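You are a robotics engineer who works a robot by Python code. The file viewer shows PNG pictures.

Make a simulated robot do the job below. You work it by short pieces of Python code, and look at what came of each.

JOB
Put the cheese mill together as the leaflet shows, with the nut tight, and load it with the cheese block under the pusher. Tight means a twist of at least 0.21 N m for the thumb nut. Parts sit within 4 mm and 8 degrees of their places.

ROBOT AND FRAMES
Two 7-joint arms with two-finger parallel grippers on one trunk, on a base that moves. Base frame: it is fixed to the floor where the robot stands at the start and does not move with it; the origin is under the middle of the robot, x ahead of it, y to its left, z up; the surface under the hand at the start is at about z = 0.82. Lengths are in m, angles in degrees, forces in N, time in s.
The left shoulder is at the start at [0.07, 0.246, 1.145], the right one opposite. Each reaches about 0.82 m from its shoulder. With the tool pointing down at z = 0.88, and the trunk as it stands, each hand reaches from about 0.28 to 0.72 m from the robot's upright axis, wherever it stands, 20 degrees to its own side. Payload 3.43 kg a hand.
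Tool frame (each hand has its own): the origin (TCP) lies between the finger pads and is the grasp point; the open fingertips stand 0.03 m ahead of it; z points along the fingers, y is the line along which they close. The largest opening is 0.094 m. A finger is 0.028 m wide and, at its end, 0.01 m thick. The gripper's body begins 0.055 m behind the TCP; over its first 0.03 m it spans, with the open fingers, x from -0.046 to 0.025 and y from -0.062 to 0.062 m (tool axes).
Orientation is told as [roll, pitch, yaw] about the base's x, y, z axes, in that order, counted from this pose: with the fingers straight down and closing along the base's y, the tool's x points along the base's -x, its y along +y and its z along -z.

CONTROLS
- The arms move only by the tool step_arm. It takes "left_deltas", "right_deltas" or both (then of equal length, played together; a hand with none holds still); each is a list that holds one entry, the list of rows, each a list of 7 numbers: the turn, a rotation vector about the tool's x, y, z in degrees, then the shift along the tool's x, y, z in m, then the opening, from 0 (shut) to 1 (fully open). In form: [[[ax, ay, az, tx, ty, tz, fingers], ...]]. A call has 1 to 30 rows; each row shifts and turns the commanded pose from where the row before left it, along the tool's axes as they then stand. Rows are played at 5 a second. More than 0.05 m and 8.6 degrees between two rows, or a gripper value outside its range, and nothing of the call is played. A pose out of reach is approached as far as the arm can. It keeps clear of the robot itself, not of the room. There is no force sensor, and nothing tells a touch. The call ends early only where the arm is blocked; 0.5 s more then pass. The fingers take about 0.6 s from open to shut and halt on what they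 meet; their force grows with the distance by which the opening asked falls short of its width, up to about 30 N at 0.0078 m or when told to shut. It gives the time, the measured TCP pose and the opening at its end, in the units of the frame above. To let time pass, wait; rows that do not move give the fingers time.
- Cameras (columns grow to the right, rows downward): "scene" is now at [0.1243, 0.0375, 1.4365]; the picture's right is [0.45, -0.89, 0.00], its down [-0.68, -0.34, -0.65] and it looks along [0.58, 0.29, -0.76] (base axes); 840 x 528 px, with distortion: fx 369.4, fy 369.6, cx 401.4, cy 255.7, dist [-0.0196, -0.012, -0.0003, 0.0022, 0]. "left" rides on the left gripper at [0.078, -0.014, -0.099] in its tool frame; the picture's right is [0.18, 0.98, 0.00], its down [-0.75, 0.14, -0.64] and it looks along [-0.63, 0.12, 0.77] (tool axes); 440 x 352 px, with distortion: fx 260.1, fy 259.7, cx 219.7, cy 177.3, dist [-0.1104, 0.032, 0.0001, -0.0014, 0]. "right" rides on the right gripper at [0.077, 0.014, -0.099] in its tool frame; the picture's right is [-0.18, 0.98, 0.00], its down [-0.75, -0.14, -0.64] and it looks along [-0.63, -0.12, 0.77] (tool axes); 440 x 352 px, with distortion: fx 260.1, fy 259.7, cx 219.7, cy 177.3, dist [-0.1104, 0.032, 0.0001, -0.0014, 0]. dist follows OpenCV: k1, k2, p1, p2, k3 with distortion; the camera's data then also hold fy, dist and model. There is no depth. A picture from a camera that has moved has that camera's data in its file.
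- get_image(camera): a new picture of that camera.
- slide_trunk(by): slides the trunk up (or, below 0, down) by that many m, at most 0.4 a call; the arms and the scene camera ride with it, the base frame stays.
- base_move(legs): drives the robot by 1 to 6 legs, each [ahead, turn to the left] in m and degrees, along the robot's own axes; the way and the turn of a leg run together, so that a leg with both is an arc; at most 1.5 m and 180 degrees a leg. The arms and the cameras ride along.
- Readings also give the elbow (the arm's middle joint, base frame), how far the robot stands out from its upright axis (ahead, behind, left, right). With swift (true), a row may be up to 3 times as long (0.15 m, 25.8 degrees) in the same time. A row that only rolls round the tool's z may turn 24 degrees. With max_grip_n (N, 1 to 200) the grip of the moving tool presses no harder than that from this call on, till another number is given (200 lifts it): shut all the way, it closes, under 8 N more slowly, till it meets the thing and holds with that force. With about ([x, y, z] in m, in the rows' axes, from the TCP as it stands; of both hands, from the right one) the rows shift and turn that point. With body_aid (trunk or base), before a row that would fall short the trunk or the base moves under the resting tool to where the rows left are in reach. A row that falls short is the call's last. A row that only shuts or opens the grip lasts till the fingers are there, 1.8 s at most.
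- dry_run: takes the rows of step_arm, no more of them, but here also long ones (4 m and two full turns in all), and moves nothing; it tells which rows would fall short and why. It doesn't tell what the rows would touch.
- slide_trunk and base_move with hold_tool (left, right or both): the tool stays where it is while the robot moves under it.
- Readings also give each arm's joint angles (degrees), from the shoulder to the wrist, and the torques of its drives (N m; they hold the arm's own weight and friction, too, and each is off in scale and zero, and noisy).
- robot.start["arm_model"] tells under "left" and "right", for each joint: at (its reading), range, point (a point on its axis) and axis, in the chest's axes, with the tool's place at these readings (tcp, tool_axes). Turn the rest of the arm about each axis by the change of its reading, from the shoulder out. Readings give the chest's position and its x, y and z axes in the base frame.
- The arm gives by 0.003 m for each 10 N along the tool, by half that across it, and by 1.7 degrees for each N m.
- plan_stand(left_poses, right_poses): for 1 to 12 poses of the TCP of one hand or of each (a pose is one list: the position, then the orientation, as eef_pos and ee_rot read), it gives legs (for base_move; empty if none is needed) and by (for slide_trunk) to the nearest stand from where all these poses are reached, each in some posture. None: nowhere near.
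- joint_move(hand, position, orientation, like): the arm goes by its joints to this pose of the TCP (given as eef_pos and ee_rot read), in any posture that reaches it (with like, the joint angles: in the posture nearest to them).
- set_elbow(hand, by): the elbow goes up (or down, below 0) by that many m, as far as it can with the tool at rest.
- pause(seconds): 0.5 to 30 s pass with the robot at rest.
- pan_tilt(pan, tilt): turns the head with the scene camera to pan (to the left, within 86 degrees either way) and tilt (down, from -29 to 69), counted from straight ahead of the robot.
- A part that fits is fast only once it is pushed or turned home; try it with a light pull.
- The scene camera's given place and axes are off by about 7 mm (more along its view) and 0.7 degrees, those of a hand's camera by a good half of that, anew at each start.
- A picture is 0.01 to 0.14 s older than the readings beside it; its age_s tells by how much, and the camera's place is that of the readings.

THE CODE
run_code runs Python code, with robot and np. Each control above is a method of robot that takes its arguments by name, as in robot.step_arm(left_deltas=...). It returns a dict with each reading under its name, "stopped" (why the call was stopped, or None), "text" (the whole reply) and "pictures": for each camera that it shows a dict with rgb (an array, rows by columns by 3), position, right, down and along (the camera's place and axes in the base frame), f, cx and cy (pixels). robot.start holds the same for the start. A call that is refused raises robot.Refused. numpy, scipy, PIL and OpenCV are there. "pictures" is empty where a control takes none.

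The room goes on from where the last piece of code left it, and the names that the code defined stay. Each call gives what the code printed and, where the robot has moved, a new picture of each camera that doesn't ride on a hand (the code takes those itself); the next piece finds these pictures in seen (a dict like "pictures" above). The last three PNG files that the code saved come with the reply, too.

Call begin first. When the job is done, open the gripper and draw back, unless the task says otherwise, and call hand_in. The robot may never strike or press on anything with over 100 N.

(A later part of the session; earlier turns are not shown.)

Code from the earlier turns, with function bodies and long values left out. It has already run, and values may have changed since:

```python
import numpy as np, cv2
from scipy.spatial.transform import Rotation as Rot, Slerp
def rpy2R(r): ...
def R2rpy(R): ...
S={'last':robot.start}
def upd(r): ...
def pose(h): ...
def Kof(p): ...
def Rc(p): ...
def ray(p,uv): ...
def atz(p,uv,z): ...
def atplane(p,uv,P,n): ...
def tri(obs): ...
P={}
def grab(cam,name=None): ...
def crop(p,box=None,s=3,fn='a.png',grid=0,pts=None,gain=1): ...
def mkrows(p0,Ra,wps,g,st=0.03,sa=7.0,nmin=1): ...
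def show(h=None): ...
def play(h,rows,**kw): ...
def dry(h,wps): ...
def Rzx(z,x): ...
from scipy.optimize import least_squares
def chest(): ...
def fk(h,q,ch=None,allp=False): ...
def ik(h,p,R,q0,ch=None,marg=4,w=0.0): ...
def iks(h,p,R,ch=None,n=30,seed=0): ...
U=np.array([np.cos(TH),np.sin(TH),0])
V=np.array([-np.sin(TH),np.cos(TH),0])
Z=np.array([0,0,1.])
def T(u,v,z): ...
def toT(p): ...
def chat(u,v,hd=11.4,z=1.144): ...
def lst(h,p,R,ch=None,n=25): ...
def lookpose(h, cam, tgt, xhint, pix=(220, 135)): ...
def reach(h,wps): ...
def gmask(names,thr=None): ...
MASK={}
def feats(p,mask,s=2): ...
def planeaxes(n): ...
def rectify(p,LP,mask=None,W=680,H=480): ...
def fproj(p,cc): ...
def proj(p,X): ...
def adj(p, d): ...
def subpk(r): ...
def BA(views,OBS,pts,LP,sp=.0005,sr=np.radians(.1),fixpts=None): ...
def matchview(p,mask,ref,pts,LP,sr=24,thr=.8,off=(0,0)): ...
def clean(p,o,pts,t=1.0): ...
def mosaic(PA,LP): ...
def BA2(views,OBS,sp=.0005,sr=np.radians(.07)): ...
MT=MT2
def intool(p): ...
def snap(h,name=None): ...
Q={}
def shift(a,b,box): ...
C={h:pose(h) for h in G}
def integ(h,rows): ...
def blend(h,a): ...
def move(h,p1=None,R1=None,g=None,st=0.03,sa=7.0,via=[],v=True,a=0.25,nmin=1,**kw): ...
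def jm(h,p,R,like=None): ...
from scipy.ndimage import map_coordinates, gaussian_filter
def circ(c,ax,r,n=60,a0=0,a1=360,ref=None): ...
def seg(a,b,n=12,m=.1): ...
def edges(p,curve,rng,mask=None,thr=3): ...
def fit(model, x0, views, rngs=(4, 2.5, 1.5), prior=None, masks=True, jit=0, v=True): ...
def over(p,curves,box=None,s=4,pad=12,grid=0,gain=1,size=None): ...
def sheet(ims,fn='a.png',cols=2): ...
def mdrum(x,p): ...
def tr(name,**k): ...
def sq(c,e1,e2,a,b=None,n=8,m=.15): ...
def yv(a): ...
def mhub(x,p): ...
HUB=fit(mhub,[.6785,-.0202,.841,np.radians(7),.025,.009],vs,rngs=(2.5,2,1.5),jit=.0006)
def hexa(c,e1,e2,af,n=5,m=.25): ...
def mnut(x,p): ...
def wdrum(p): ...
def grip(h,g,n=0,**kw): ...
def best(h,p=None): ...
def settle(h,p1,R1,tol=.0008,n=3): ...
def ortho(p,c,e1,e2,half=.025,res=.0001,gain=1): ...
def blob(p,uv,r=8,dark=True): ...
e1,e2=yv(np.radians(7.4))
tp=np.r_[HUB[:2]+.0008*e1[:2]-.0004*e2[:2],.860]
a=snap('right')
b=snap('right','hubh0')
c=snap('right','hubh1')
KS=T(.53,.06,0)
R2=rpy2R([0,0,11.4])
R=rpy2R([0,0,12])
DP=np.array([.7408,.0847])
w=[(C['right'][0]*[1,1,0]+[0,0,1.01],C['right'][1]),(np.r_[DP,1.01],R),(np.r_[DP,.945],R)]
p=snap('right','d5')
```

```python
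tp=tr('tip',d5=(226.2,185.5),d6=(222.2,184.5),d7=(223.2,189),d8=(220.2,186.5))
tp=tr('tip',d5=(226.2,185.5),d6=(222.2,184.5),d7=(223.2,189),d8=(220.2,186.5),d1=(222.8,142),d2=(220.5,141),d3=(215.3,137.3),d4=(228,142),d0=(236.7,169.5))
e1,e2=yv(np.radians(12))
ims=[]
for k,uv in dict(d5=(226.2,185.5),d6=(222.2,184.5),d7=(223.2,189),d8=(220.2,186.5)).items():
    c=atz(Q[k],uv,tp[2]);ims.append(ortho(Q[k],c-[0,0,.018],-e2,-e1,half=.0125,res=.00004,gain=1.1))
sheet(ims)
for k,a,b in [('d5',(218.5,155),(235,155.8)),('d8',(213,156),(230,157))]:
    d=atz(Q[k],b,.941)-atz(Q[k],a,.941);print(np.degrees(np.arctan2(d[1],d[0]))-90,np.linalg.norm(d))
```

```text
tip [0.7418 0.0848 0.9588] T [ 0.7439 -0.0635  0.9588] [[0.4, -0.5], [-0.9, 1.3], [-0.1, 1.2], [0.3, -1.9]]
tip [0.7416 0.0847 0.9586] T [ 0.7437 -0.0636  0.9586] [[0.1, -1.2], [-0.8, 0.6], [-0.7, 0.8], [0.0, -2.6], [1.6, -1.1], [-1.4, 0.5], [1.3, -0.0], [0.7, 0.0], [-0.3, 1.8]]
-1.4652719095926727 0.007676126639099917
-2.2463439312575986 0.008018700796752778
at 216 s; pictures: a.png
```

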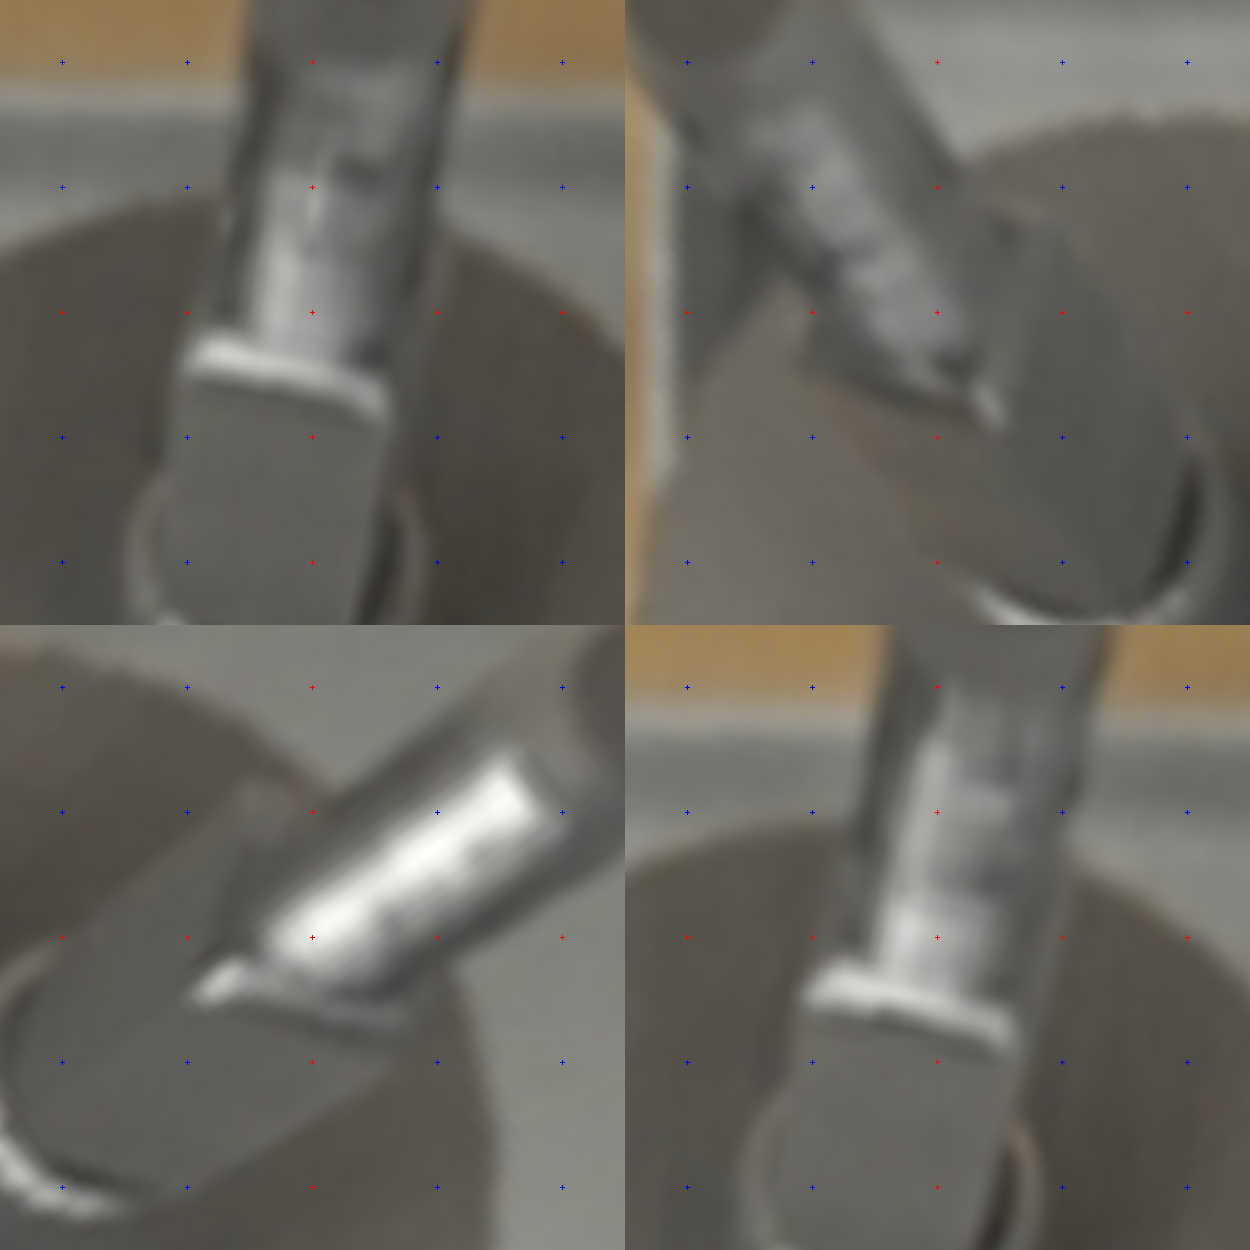

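```python
R=rpy2R([0,0,-2]);DP=np.array([.7415,.0848])
move('right',np.r_[DP,.945],R);snap('right','d9')
move('right',np.r_[DP,.917],R,st=.01);settle('right',np.r_[DP,.917],R,tol=.001,n=2);a=snap('right')
grip('right',0,max_grip_n=25);b=snap('right','dh0');print(best('right',b)[0],R2rpy(best('right',b)[1]))
p=C['right'][0].copy();move('right',p+[0,0,.03],st=.008);c=snap('right','dh1')
e1,e2=yv(np.radians(-2))
sheet([crop(x,box=(120,40,330,250),s=3,fn=None,gain=1.2) for x in (a,b,c)]+[ortho(Q['d9'],np.r_[DP,.943],-e2,-e1,half=.0125,res=.00004,gain=1.1)])
```

```text
right err [-0.3  0.8 -0.1] [-0.2  0.1  0.1] gap 0.094 q [ 100   47   74   78  -51 -100   91] el [ 0.54 -0.18  1.17] trunk 1.1433
right err [-1.1  1.3 -0.7] [-0.2  0.1  0.1] gap 0.094 q [ 95  47  76  77 -55 -97  90] el [ 0.54 -0.18  1.16] trunk 1.1461
right settled [ 0.5 -0.7  0.7] [-0.1  0.  -0.3]
right gap 0.058 
[0.74184194 0.08417174 0.91725696] [-0.0839596   0.12524408 -2.31923575]
right err [ 0.3 -1.2 -1.2] [-0.  -0.1 -0.1] gap 0.058 q [  99   47   75   77  -51 -100   91] el [ 0.54 -0.18  1.17] trunk 1.1461
at 222 s; pictures: scene, a.png
```

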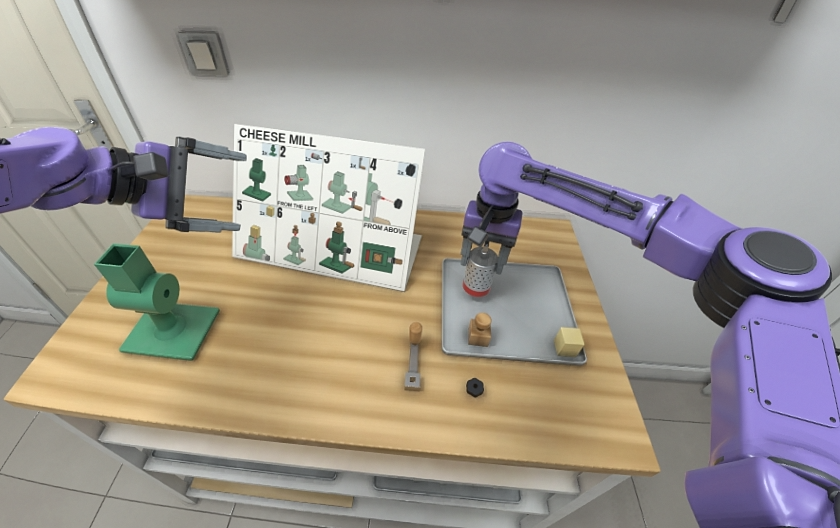

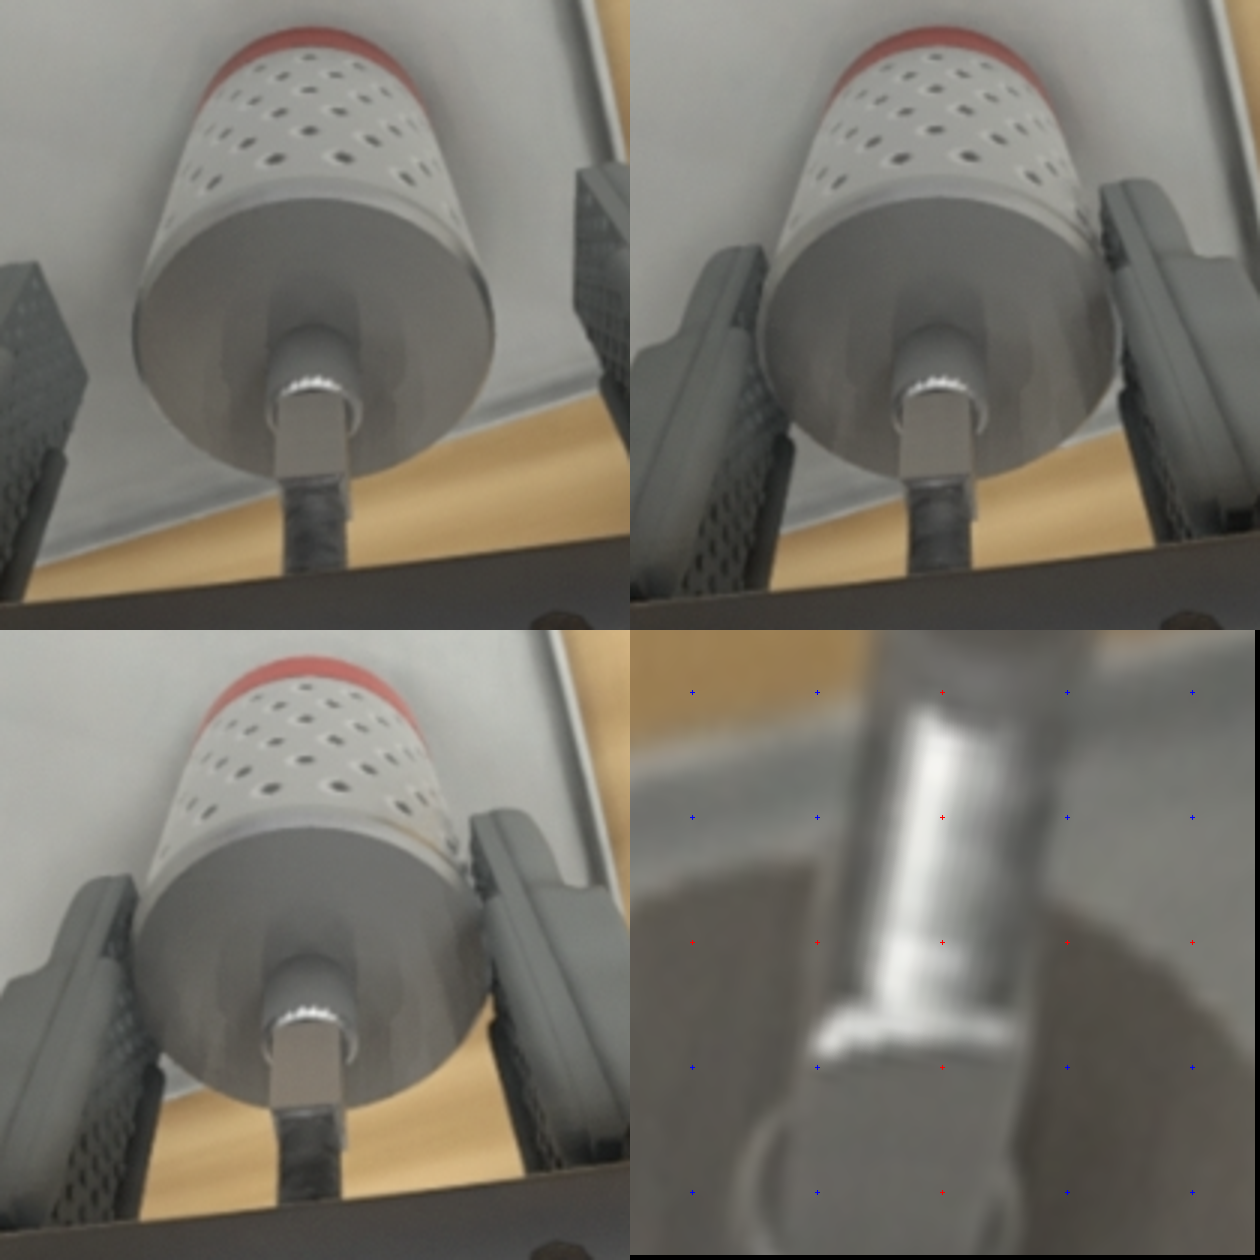

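```python
for k,uv in [('h1',(770,440)),('h1',(800,305)),('h1',(632,300)),('h2',(182,170)),('h2',(0,192)),('h0',(447,300)),('h0',(165,348))]: print(k,toT(atz(adj(P[k],MT['scene']),uv,0)).round(2))
move('right',np.r_[DP,1.05],st=.025)
hd=28.7;B=np.array([.0768,.063,0]);f,l=yv(np.radians(hd))
move('right',B+.46*f-.17*l+[0,0,1.19],rpy2R([0,0,hd]),st=.025)
w=[(B+.44*f+.26*l+[0,0,1.2],Rzx(f-.8*l-.4*Z,Z))]
print(pose('left')[1].round(2),w[0][1].round(2));reach('left',w)
```

```text
h1 [-1.2 -0.7  0. ]
h1 [-1.48 -1.39  0.  ]
h1 [-0.7  -1.16  0.  ]
h2 [-0.29  1.73  0.  ]
h2 [-1.18  2.02  0.  ]
h0 [ 0.43 -0.31  0.  ]
h0 [ 0.45  0.77 -0.  ]
right err [1.2 1.2 1. ] [-0.   0.  -0.1] gap 0.058 q [ 109   45   76   74  -39 -115   97] el [ 0.54 -0.18  1.21] trunk 1.1455
right err [ 1.6  0.4 -1. ] [-0.1 -0.   0.3] gap 0.058 q [ 129   43   80   97  -13 -130  102] el [ 0.5  -0.18  1.29] trunk 1.1457
[[-0.35 -0.62  0.7 ]
 [-0.87 -0.05 -0.48]
 [ 0.34 -0.78 -0.53]] [[ 0.29 -0.17  0.94]
 [-0.05 -0.98 -0.17]
 [ 0.95  0.   -0.3 ]]
at 226 s; pictures: scene
```

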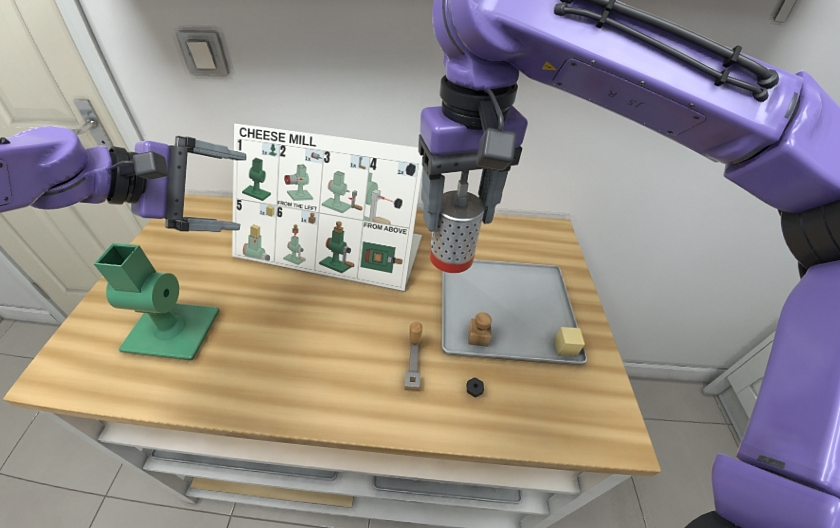

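```python
move('left',*w[0])
Q['h5']=adj(P['h5'],MT['scene']);Q['l1']=adj(P['l1'],MT['left']);Q['l0']=adj(P['l0'],MT['left'])
MH=tr('hole',h7=(166.3,292),h5=(177.3,246),l1=(226.3,199))
for uv in [(231,127.5),(198,170),(288.5,164)]: print(toT(atz(Q['l1'],uv,.83)).round(4))
for uv in [(278,92),(270,151),(362,94)]: print(toT(atz(Q['l0'],uv,.83)).round(4))
mu,mv,mz=toT(MH)
for bu,bv in [(.10,.42),(.10,.5),(.10,.56)]:
    ch=chat(bu,bv);print('base',bu,bv)
    for nm,h,p,R,q0 in [('Lhome','left',T(mu,mv+.115,mz),Rzx(-V,Z),[100,40,40,85,60,-75,65]),('Lout','left',T(mu,mv+.27,mz),Rzx(-V,Z),[100,50,40,85,60,-75,65]),('Rnut','right',T(mu,mv-.05,mz),Rzx(V,Z),[100,35,40,85,65,-72,62]),('Rout','right',T(mu,mv-.15,mz),Rzx(V,Z),[100,45,40,85,65,-72,62]),('Rpick','right',T(.53,-.05,.857),rpy2R([0,0,11.4]),[100,70,70,100,-60,-95,80]),('Rcheese','right',T(.625,-.229,.88),rpy2R([0,0,11.4]),[100,70,70,100,-60,-95,80])]:
        q,e=ik(h,p,R,q0,ch);print(' ',nm,q.round(0),round(e,4),toT(fk(h,q,ch,True)[2][3]).round(2))
```

```text
left err [-0.2 -2.  -1.8] [ 0.2 -0.3 -0.1] gap 0.0942 q [ 64 111 137 138 -45 -30 172] el [-0.17  0.52  1.2 ] trunk 1.142
hole [0.4891 0.6123 0.9374] T [0.6004 0.5035 0.9374] [[0.2, -0.0], [-0.0, -0.3], [0.3, -0.3]]
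[0.5338 0.47   0.83  ]
[0.6515 0.4711 0.83  ]
[0.5365 0.615  0.83  ]
[0.5333 0.4694 0.83  ]
[0.6512 0.4683 0.83  ]
[0.5347 0.6149 0.83  ]
base 0.1 0.42
  Lhome [102.  52.  35.  86.  57. -86.  69.] 0.0 [0.36 0.88 1.16]
  Lout [  95.   59.   39.   63.   63. -117.   90.] 0.0 [0.34 0.91 1.14]
  Rnut [ 96.  27.  46.  89.  70. -59.  47.] 0.0 [0.44 0.06 1.15]
  Rout [100.  39.  41.  92.  63. -68.  55.] 0.0 [0.41 0.01 1.16]
  Rpick [ 95.  87.  69. 103. -67. -89.  43.] 0.0 [ 0.21 -0.11  1.14]
  Rcheese [ 88.  60.  74.  36. -48. -94.   3.] 0.0001 [ 0.34 -0.06  1.13]
base 0.1 0.5
  Lhome [101.  45.  38.  91.  59. -75.  61.] 0.0 [0.39 0.94 1.16]
  Lout [100.  58.  37.  77.  56. -99.  79.] 0.0 [0.34 0.98 1.15]
  Rnut [100.  36.  40.  92.  66. -67.  53.] 0.0 [0.42 0.1  1.16]
  Rout [102.  47.  36.  89.  59. -79.  63.] 0.0 [0.38 0.05 1.16]
  Rpick [ 95.  88.  69.  91. -64. -89.  29.] 0.0 [ 0.21 -0.04  1.14]
  Rcheese [ 82.  48.  26.   6.   9. -92. -21.] 0.044 [0.37 0.05 1.09]
base 0.1 0.56
  Lhome [ 99.  39.  42.  92.  62. -67.  55.] 0.0 [0.41 0.97 1.16]
  Lout [101.  54.  37.  84.  55. -88.  72.] 0.0 [0.36 1.03 1.16]
  Rnut [102.  42.  37.  91.  62. -74.  59.] 0.0 [0.4  0.13 1.17]
  Rout [103.  52.  35.  85.  57. -88.  70.] 0.0001 [0.36 0.09 1.16]
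  Rpick [ 95.  87.  69.  79. -61. -88.  17.] 0.0 [0.22 0.03 1.14]
  Rcheese [ 80.  52.  24.   6.  14. -88. -29.] 0.0874 [0.35 0.09 1.08]
at 232 s; pictures: scene
```

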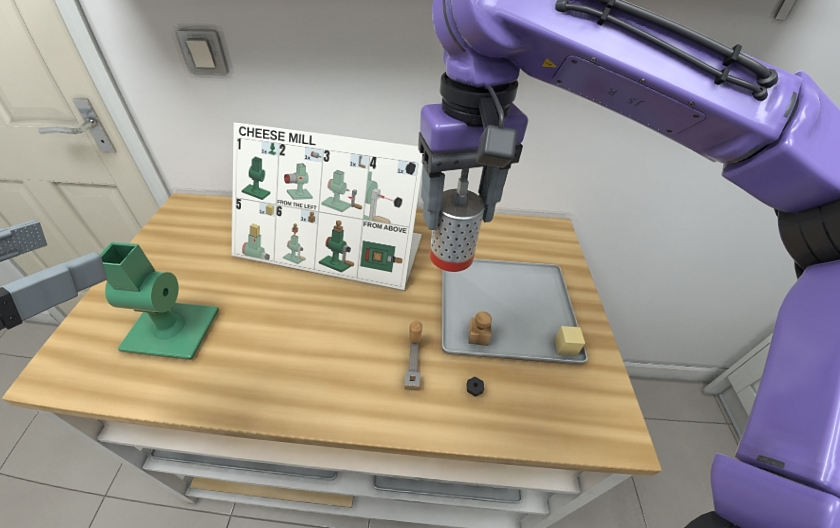

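```python
def basepose():
    x,y,h=S['last']['robot x, y, heading'];t=toT([x,y,0]);return t[0],t[1],h-11.4
def drive(legs):
    r=upd(robot.base_move(legs=[[float(a),float(b)] for a,b in legs]));print(r['stopped'],np.round(basepose(),3))
    for h in C:C[h]=pose(h)
    return r
drive([[-.15,0]]);u,v,h=basepose();drive([[0,90-h]])
u,v,h=basepose();drive([[(.42-v)/np.sin(np.radians(h)),0]])
u,v,h=basepose();drive([[0,-h]])
u,v,h=basepose()
if abs(h)>1.5: drive([[0,-h]])
upd(robot.pan_tilt(pan=8,tilt=48));show()
```

```text
None [-0.051  0.003 17.8  ]
None [-0.051  0.002 89.   ]
None [-0.048  0.422 89.   ]
None [-0.043  0.426  2.1  ]
None [-0.045  0.423 -0.1  ]
left [0.2508, 0.7459, 1.197] [-1.0, 72.8, 151.5] gap 0.0942 q [63.7, 111.0, 136.7, 138.0, -44.9, -29.5, 171.6] tq [4.56, 4.01, 8.05, -2.7, 0.1, 0.74, 0.08] el [-0.2273, 0.9211, 1.1975]
right [0.353, 0.3281, 1.1899] [-0.1, -0.1, 11.4] gap 0.058 q [128.9, 42.8, 80.8, 96.8, -12.1, -130.8, 102.9] tq [14.15, -0.94, 8.3, -5.37, -0.28, 0.21, 0.1] el [0.2038, 0.0419, 1.2838]
at 246 s; pictures: scene
```

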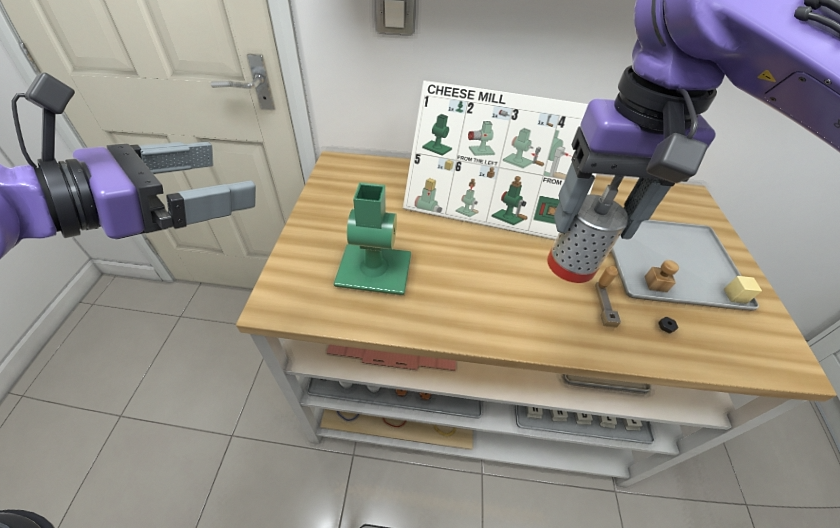

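```python
Q['h8']=adj(seen['scene'],MT['scene'])
RL=Rzx(-V,Z);RR=Rzx(V,Z)
p=T(.42,.68,1.2);q,e=ik('left',p,RL,[120,50,30,86,57,-86,69]);print(q,e)
jm('left',p,RL,q)
drive([[.14,0]]);upd(robot.pan_tilt(pan=5,tilt=50));show()
```

```text
[158.85134868  67.88050084  17.11581317 100.08161243  47.88219469 -88.34932912 106.90088759] 4.200569422527158e-06
code27:29: UserWarning: Gimbal lock detected. Setting third angle to zero since it is not possible to uniquely determine all angles.
  r=_jm(h,p,R,like);C[h]=pose(h);return r
Traceback (most recent call last):
  File "code47", line 5, in <module>
    jm('left',p,RL,q)
    ~~^^^^^^^^^^^^^^^
  File "code27", line 29, in jm
    r=_jm(h,p,R,like);C[h]=pose(h);return r
  File "code19", line 4, in jm
    r=upd(robot.joint_move(hand=h,position=[float(x) for x in p],orientation=[float(x) for x in R2rpy(R)],**kw))
          ~~~~~~~~~~~~~~~~^^^^^^^^^^^^^^^^^^^^^^^^^^^^^^^^^^^^^^^^^^^^^^^^^^^^^^^^^^^^^^^^^^^^^^^^^^^^^^^^^^^^^
Refused: it found no way there; nothing moved
at 246 s; pictures: scene
```

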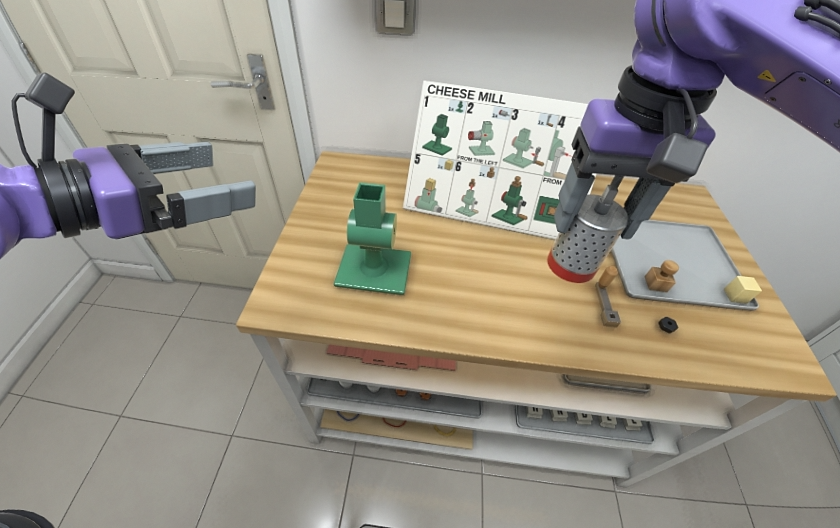

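```python
import warnings;warnings.filterwarnings('ignore')
q0=np.array(S['last']['left_joint angles'])
p=T(.42,.70,1.10);q1,e=ik('left',p,RL,[120,50,30,86,57,-86,69]);print(q1,e)
for t in np.linspace(0,1,9):
    pp,RR_,pts,_=fk('left',q0+t*(q1-q0),allp=True);print(t,toT(pp).round(2),toT(pts[3]).round(2),toT(pts[5]).round(2))
```

```text
[145.97365922  69.75302046  15.74899093  98.10963692  47.32946895 -91.86161058  95.3266214 ] 2.978730981550335e-05
0.0 [0.39 0.68 1.2 ] [-0.04  0.95  1.2 ] [0.25 0.79 1.25]
0.125 [0.4  0.69 1.17] [-0.02  0.95  1.17] [0.28 0.82 1.23]
0.25 [0.4  0.68 1.14] [-0.    0.96  1.15] [0.31 0.83 1.2 ]
0.375 [0.4  0.66 1.12] [0.03 0.96 1.14] [0.33 0.83 1.17]
0.5 [0.4  0.65 1.11] [0.05 0.96 1.14] [0.36 0.83 1.15]
0.625 [0.4  0.64 1.1 ] [0.08 0.96 1.15] [0.39 0.83 1.12]
0.75 [0.4  0.65 1.09] [0.09 0.95 1.17] [0.4  0.84 1.11]
0.875 [0.41 0.67 1.09] [0.11 0.94 1.19] [0.42 0.86 1.1 ]
1.0 [0.42 0.7  1.1 ] [0.11 0.94 1.21] [0.42 0.89 1.1 ]
at 246 s; pictures: none, as the robot has not moved
```

```python
print(R2rpy(RL),abs(rpy2R(R2rpy(RL))-RL).max())
Rt=Rzx(-V-.2*Z,Z);p=T(.42,.70,1.12);q1,e=ik('left',p,Rt,q1);print(q1,e)
try: jm('left',p,Rt,q1)
except robot.Refused as ex: print(ex)
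```

```text
[-101.4   90.     0. ] 1.6653345369377348e-16
[156.71671221  67.03432695  11.47753055  99.04346067  37.77373532 -88.4109716  102.4740735 ] 0.00018623852006063285
left [0.2743, 0.7691, 1.1193] [-0.4, 78.5, 101.1] gap 0.0942 q [156.7, 66.9, 11.6, 99.0, 37.7, -88.2, 102.4] tq [11.2, -9.19, 9.64, -2.27, 1.01, 0.09, 0.1] el [-0.0883, 0.9357, 1.2369]
at 250 s; pictures: scene
```

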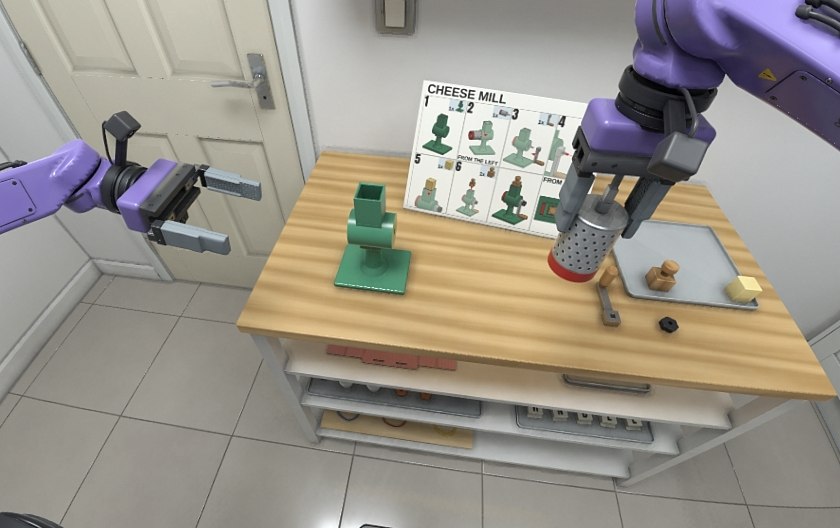

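```python
drive([[.14,0]]);upd(robot.pan_tilt(pan=8,tilt=50));show();snap('scene','h9')
snap('left','m0')
w=[(T(.595,.70,1.05),Rzx(-V+.25*Z*0,Z))]
if reach('left',w): move('left',*w[0]);snap('left','m1')
w=[(T(.595,.69,.97),Rzx(-V,Z))]
if reach('left',w): move('left',*w[0],st=.02);snap('left','m2')
sheet([np.rot90(crop(Q[k],box=(0,0,440,240),s=3,fn=None),0) for k in('m1','m2')],cols=1)
```

```text
None [ 0.089  0.43  -0.2  ]
left [0.4098, 0.798, 1.1208] [-0.1, 78.6, 101.4] gap 0.0942 q [156.5, 66.9, 11.7, 99.0, 37.7, -88.2, 102.4] tq [11.68, -9.09, 9.35, -2.05, 0.91, 0.18, 0.1] el [0.0487, 0.9615, 1.2376]
right [0.4901, 0.3567, 1.1884] [-0.1, -0.1, 11.4] gap 0.058 q [128.9, 42.8, 80.9, 96.6, -12.0, -131.0, 103.1] tq [14.26, -0.95, 7.51, -5.48, -0.34, 0.19, 0.1] el [0.3393, 0.0726, 1.2836]
left err [ 2.   1.2 -1.9] [0.  0.  0.1] gap 0.0942 q [126  61  25  87  56 -96  89] el [0.11 0.96 1.21] trunk 1.1406
left err [ 0.5  0.9 -0.4] [-0.1 -0.1  0.1] gap 0.0942 q [111  56  28  82  60 -98  79] el [0.15 0.95 1.18] trunk 1.1406
at 255 s; pictures: scene, a.png
```

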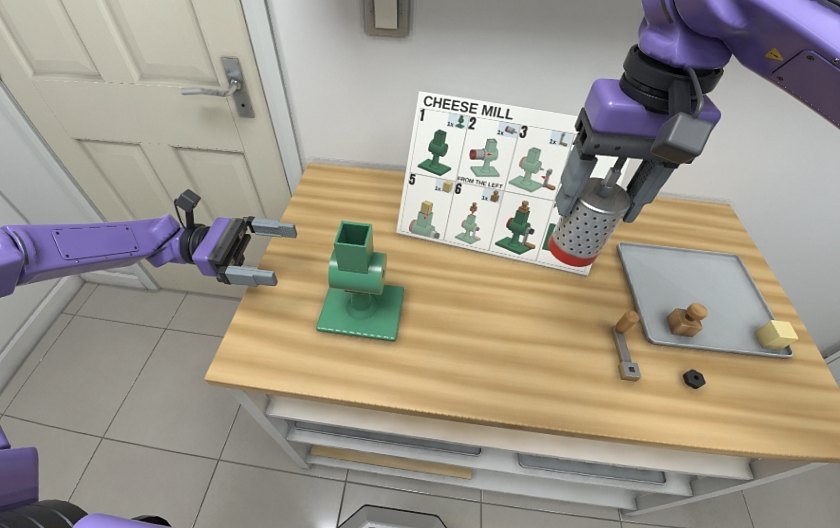

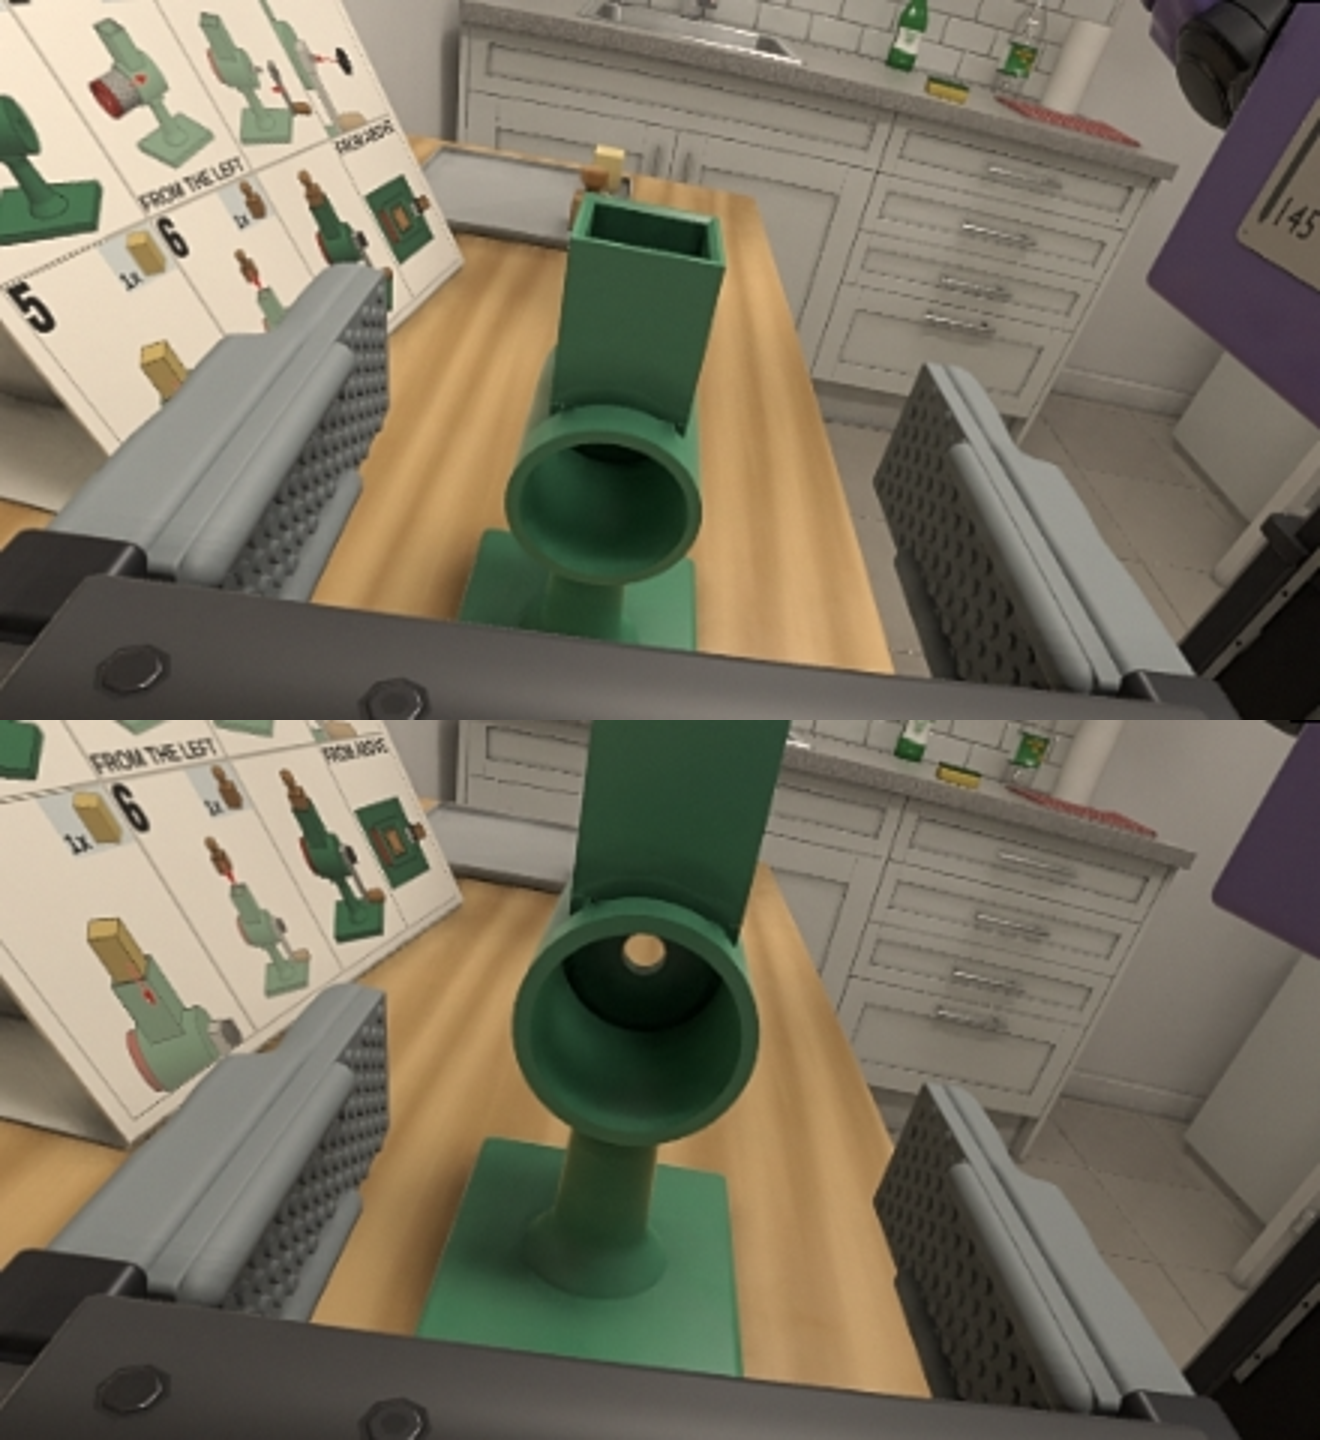

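```python
def rz(a): return Rot.from_euler('z',a,degrees=True).as_matrix()
for i,(v,roll) in enumerate([(.69,0),(.69,-60),(.69,-100),(.645,-100),(.645,-50),(.645,0),(.645,60),(.69,60),(.74,60),(.74,0)]):
    w=[(T(.597,v,.94),RL@rz(roll))]
    if reach('left',w): move('left',*w[0],st=.02,sa=8);snap('left','m%d'%(i+3))
sheet([crop(Q['m%d'%k],box=(130,0,330,200),s=2,fn=None) for k in range(3,12)],cols=3)
```

```text
left err [ 0.6  0.8 -1.8] [-0.1  0.   0.1] gap 0.0942 q [ 104   54   30   78   62 -100   76] el [0.16 0.95 1.16] trunk 1.1406
left err [1.1 0.3 0. ] [-0.3  0.2  0.1] gap 0.0942 q [ 107   51   24   78   67 -102  135] el [0.17 0.94 1.17] trunk 1.1406
left err [ 2.5 -1.   0. ] [0.2 0.2 0.3] gap 0.0942 q [ 112   42   11   79   82 -108  172] el [0.2  0.92 1.19] trunk 1.1396
left err [-0.3  0.6  1.8] [0.2 0.1 0.3] gap 0.0942 q [ 113   39   12   84   81 -102  167] el [0.21 0.91 1.21] trunk 1.1396
left err [ 0.1 -1.1 -1. ] [-0.   0.1  0.1] gap 0.0942 q [ 112   39   13   84   80 -101  117] el [0.21 0.91 1.2 ] trunk 1.1395
left err [ 1.9 -1.6 -0.4] [-0.3 -0.1  0.2] gap 0.0942 q [ 111   42   16   84   77 -100   67] el [0.2  0.92 1.19] trunk 1.1417
left err [-0.4 -0.2 -0.9] [ 0.1  0.1 -0. ] gap 0.0942 q [110  44  18  84  73 -97   8] el [0.2  0.92 1.19] trunk 1.143
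left err [ 1.  -1.  -1.8] [ 0.1  0.1 -0. ] gap 0.0942 q [ 109   48   19   78   72 -104   14] el [0.19 0.93 1.18] trunk 1.143
left err [2.  0.2 0.3] [ 0.1  0.2 -0. ] gap 0.0942 q [ 106   51   21   70   73 -114   22] el [0.17 0.94 1.17] trunk 1.143
left err [ 1.4  0.5 -0.2] [-0.1 -0.2 -0.2] gap 0.0942 q [ 106   49   18   70   77 -116   81] el [0.18 0.94 1.17] trunk 1.1443
at 272 s; pictures: scene, a.png
```

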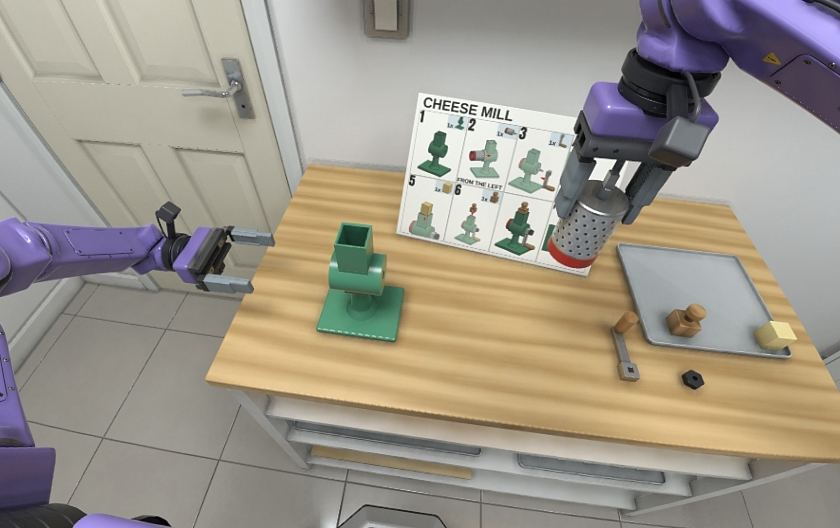

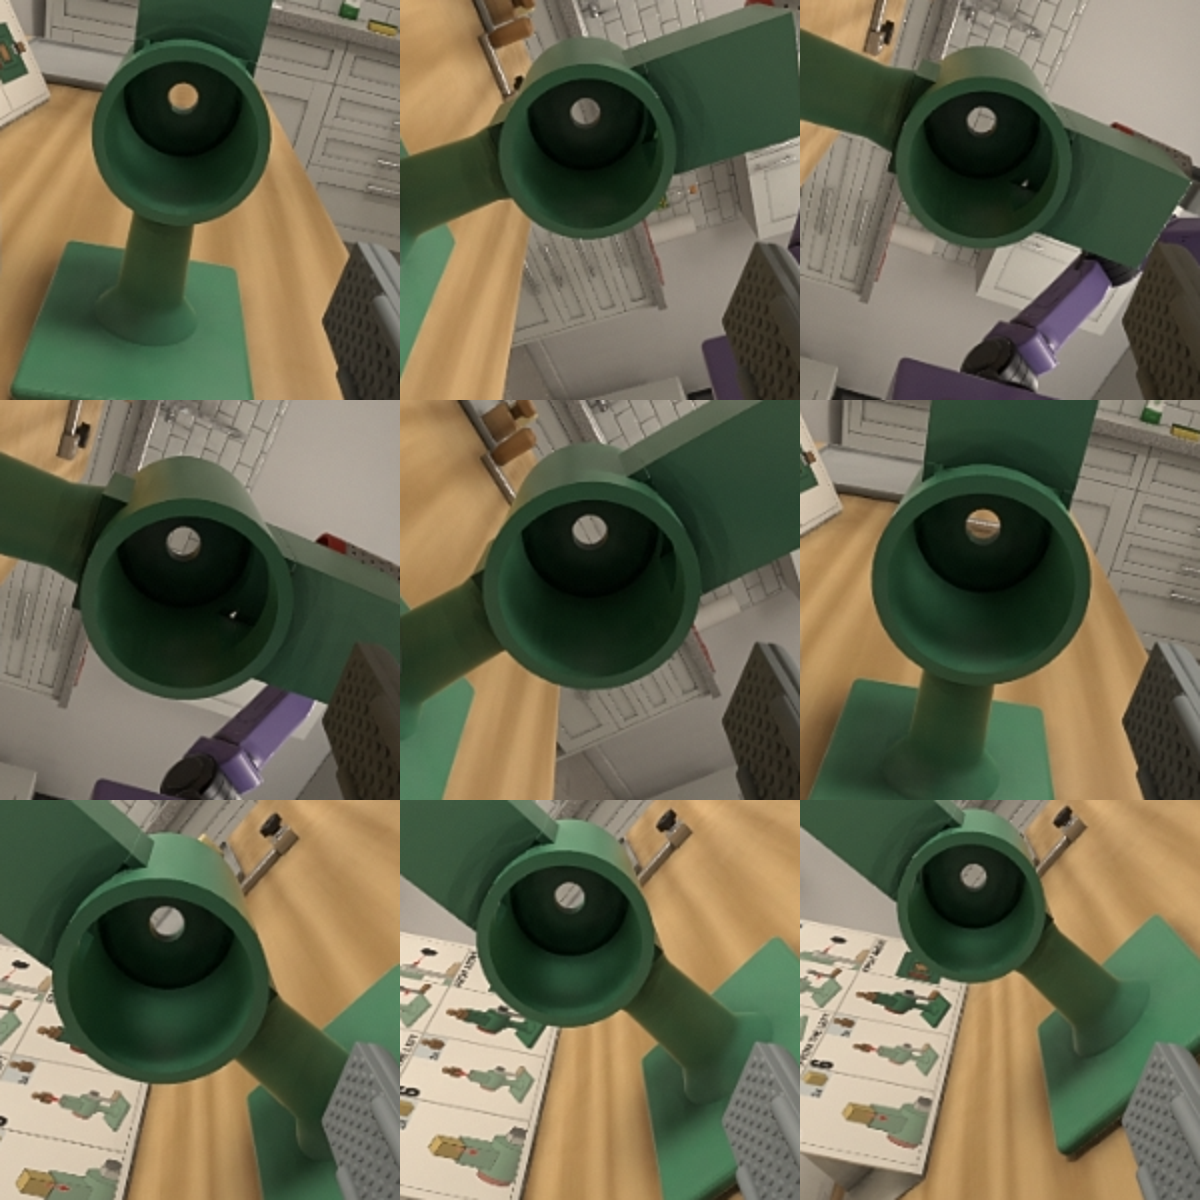

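```python
def fit(model,x0,views,rngs=(4,2.5,1.5),prior=None,masks=True,jit=0,v=True,mount=None):
    nx=len(x0);nm=6 if mount is not None else 0;x=np.r_[x0,np.zeros(nm),np.zeros(3*len(views) if jit else 0)].astype(float);x0=np.array(x0,float);o=nx+nm
    for p in views:
        if '_g' not in p: p['_g']=gaussian_filter(p['rgb'].astype(np.float32),(.6,.6,0))
    def cam(x,i):
        q=dict(views[i])
        if nm and q.get('hand') in('left','right'): q=adj(q,x[nx:o])
        if jit: q['position']=q['position']+x[o+3*i:o+3*i+3]
        return q
    for rng in rngs:
        E=[[edges(cam(x,i),c,rng,(p.get('mask',MASK.get(p.get('hand'))) if masks else None)) for c in model(x[:nx],p)] for i,p in enumerate(views)]
        def res(x,raw=False):
            r=[]
            for i,p in enumerate(views):
                q=cam(x,i);cs=model(x[:nx],p)
                e=np.vstack([a[0] for a in E[i]]);n=np.vstack([a[1] for a in E[i]]);ok=np.concatenate([a[2] for a in E[i]])
                r.append((((proj(q,np.vstack(cs))-e)*n).sum(1))[ok])
            r=np.concatenate(r)
            if raw: return r
            r=r/.4;r=np.sign(r)*np.sqrt(2*np.log1p(r*r/2))
            return np.r_[r,(x[:nx]-x0)/prior if prior is not None else [],x[nx:o]/mount if nm else [],x[o:]/jit if jit else []]
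        s=least_squares(res,x,x_scale=1e-3,max_nfev=15);x=s.x
    r=res(x,True);fit.cams=[cam(x,i) for i in range(len(views))];fit.mount=x[nx:o]
    try: fit.sd=np.sqrt(np.diag(np.linalg.inv(s.jac.T@s.jac)))
    except Exception: fit.sd=np.full(len(x),np.nan)
    if v:
        print('n',len(r),'med',np.median(abs(r)).round(2),'x',x[:nx].round(4),'sd',fit.sd[:nx].round(4))
        if nm: print(' mount',np.degrees(x[nx:nx+3]).round(2),(x[nx+3:o]*1e3).round(1),(fit.sd[nx+3:o]*1e3).round(1))
    return x[:nx]
def mframe(x):
    a=np.cos(x[3])*V-np.sin(x[3])*U;return T(*x[:3]),a,np.cross(a,Z)   # left face centre, axis to the left, forward
def mmill(x,p):
    c,a,f=mframe(x);d=p['position']-c
    return [circ(c,a,x[4],30,70,290,ref=d),circ(c,a,x[5],40,ref=d),circ(c-a*x[7],a,x[6],8,-60,60,ref=d),circ(c-a*x[8],a,x[6],8,120,240,ref=d)]
vs=[Q['m%d'%k] for k in range(2,13)]
x0=np.array([.597,.585,.938,0,.035,.030,.0065,.078,.083])
sheet([over(p,mmill(x0,p),size=130,s=3) for p in vs[:9]],cols=3)
```

```text
at 272 s; pictures: a.png
```

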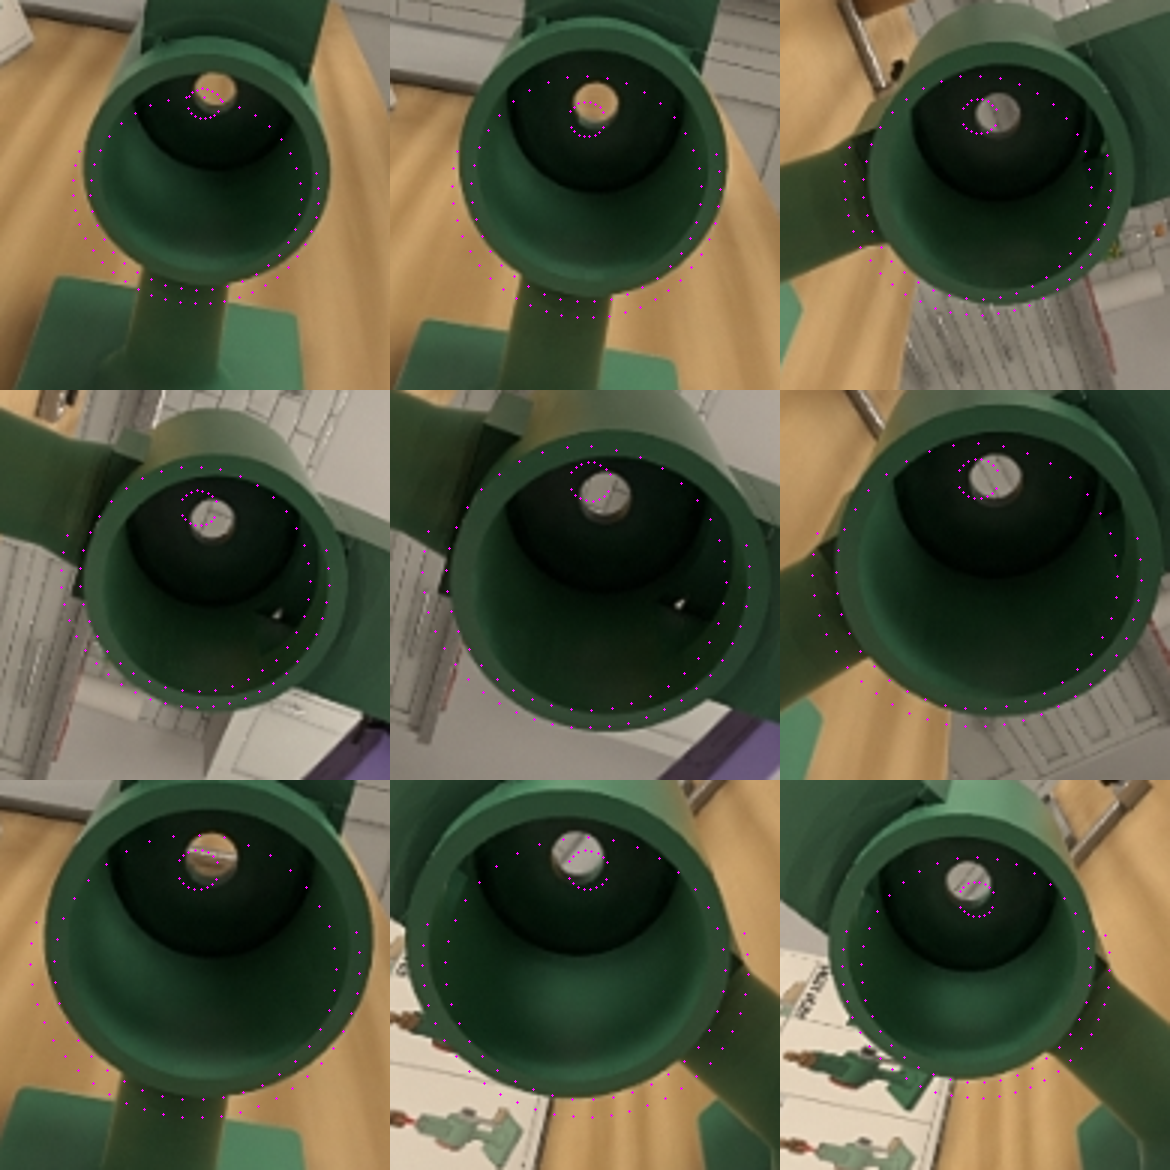

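```python
x0=np.array([.594,.584,.9435,0,.0355,.0305,.007,.078,.083])
x=fit(mmill,x0,vs,rngs=(3,2.5,2,1.5),jit=.0006)
MILL=fit(mmill,x,vs,rngs=(2.5,1.5,1.5),jit=.0006,mount=np.r_[[np.radians(.05)]*3,.0005,.0005,.003])
print(np.degrees(MILL[3]))
sheet([over(p,mmill(MILL,p),size=130,s=3) for p in fit.cams[:9]],cols=3)
```

```text
n 890 med 0.08 x [ 0.5962  0.5825  0.9437 -0.0179  0.035   0.0299  0.0079  0.0729  0.0849] sd [0.0002 0.0006 0.0002 0.0006 0.0001 0.0001 0.0001 0.0008 0.0007]
n 892 med 0.08 x [ 0.5963  0.5824  0.9437 -0.0186  0.035   0.03    0.0079  0.0731  0.085 ] sd [0.0002 0.0011 0.0002 0.0007 0.0002 0.0002 0.0001 0.0009 0.0008]
 mount [-0.01  0.06  0.06] [-0.4 -0.  -0.4] [0.2 0.5 0.9]
-1.0629606636214426
at 272 s; pictures: a.png
```

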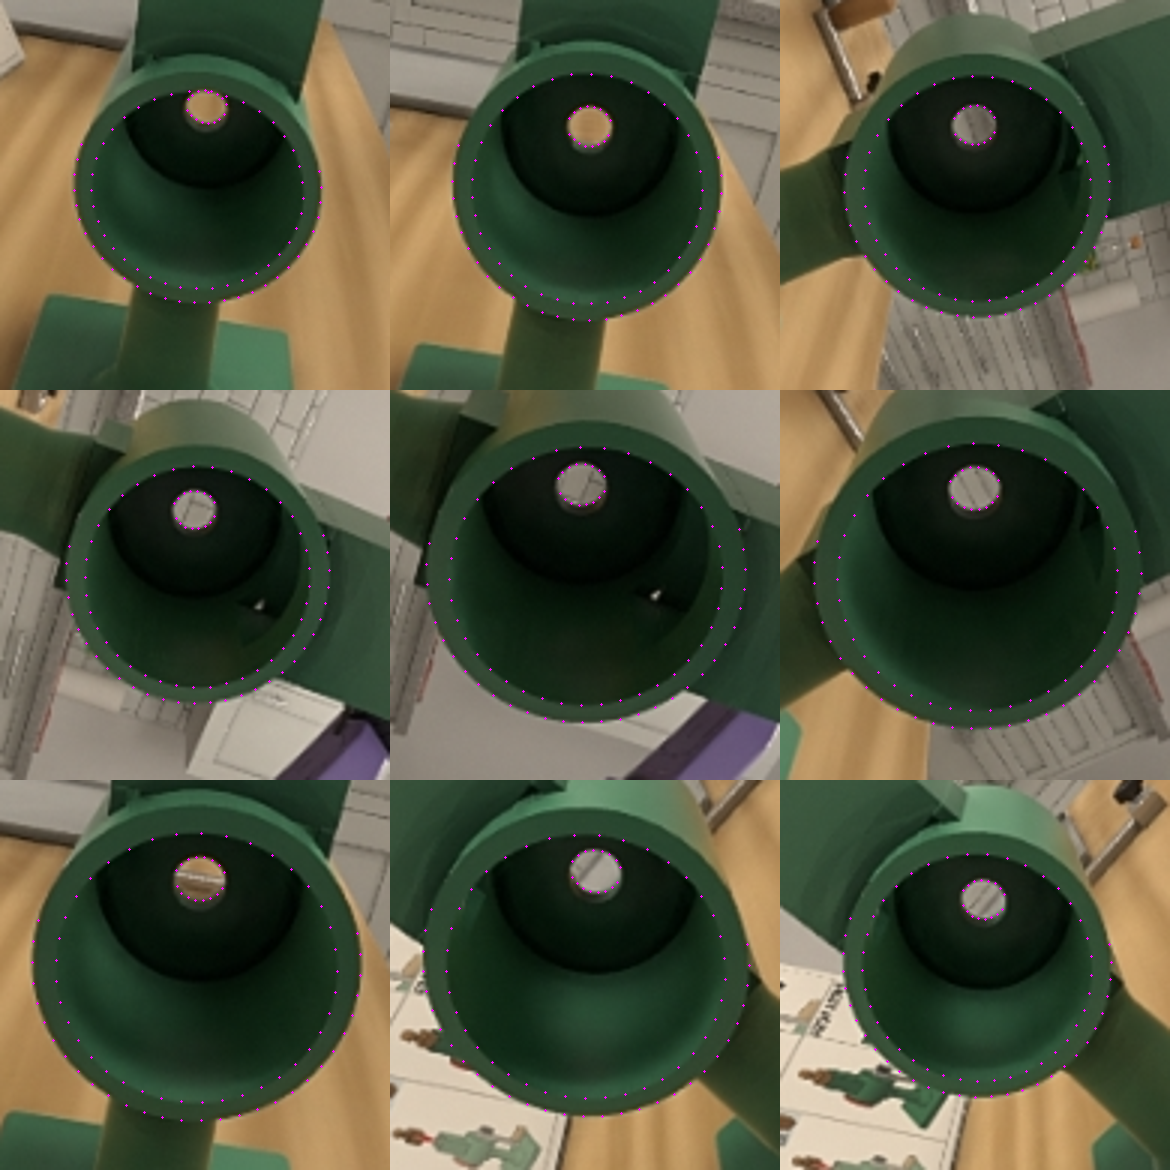

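```python
MC,MA,MF=mframe(MILL)
RL=Rzx(-MA,Z);RR=Rzx(MA,Z);RRh=Rzx(MA,-MF)
HR=T(.50,.31,1.10)
w=[(T(.52,.27,1.14),Rzx(MA-Z,-MF)),(HR,RRh)]
if reach('right',w): move('right',*w[1],via=w[:1],st=.02,sa=5)
w=[(T(.56,.74,1.10),RL),(T(.50,.66,1.10),RL),(HR+.17*MA,RL)]
if reach('left',w): move('left',*w[2],via=w[:2])
snap('left','o0');snap('right','o0r');snap('scene','o0s')
sheet([crop(Q[k],box=(110,0,330,240),s=3,fn=None) for k in('o0','o0r')])
```

```text
right err [ 2.6  1.4 -0.4] [-0.   0.2 -0.2] gap 0.058 q [ 79  79  94 125  12 -50   7] el [ 0.26 -0.05  1.12] trunk 1.1407
left err [-3.7  2.6  1. ] [-0.  -0.1 -0.2] gap 0.0942 q [146  39  18 125  80 -67  55] el [0.14 0.89 1.31] trunk 1.1424
at 280 s; pictures: scene, a.png
```

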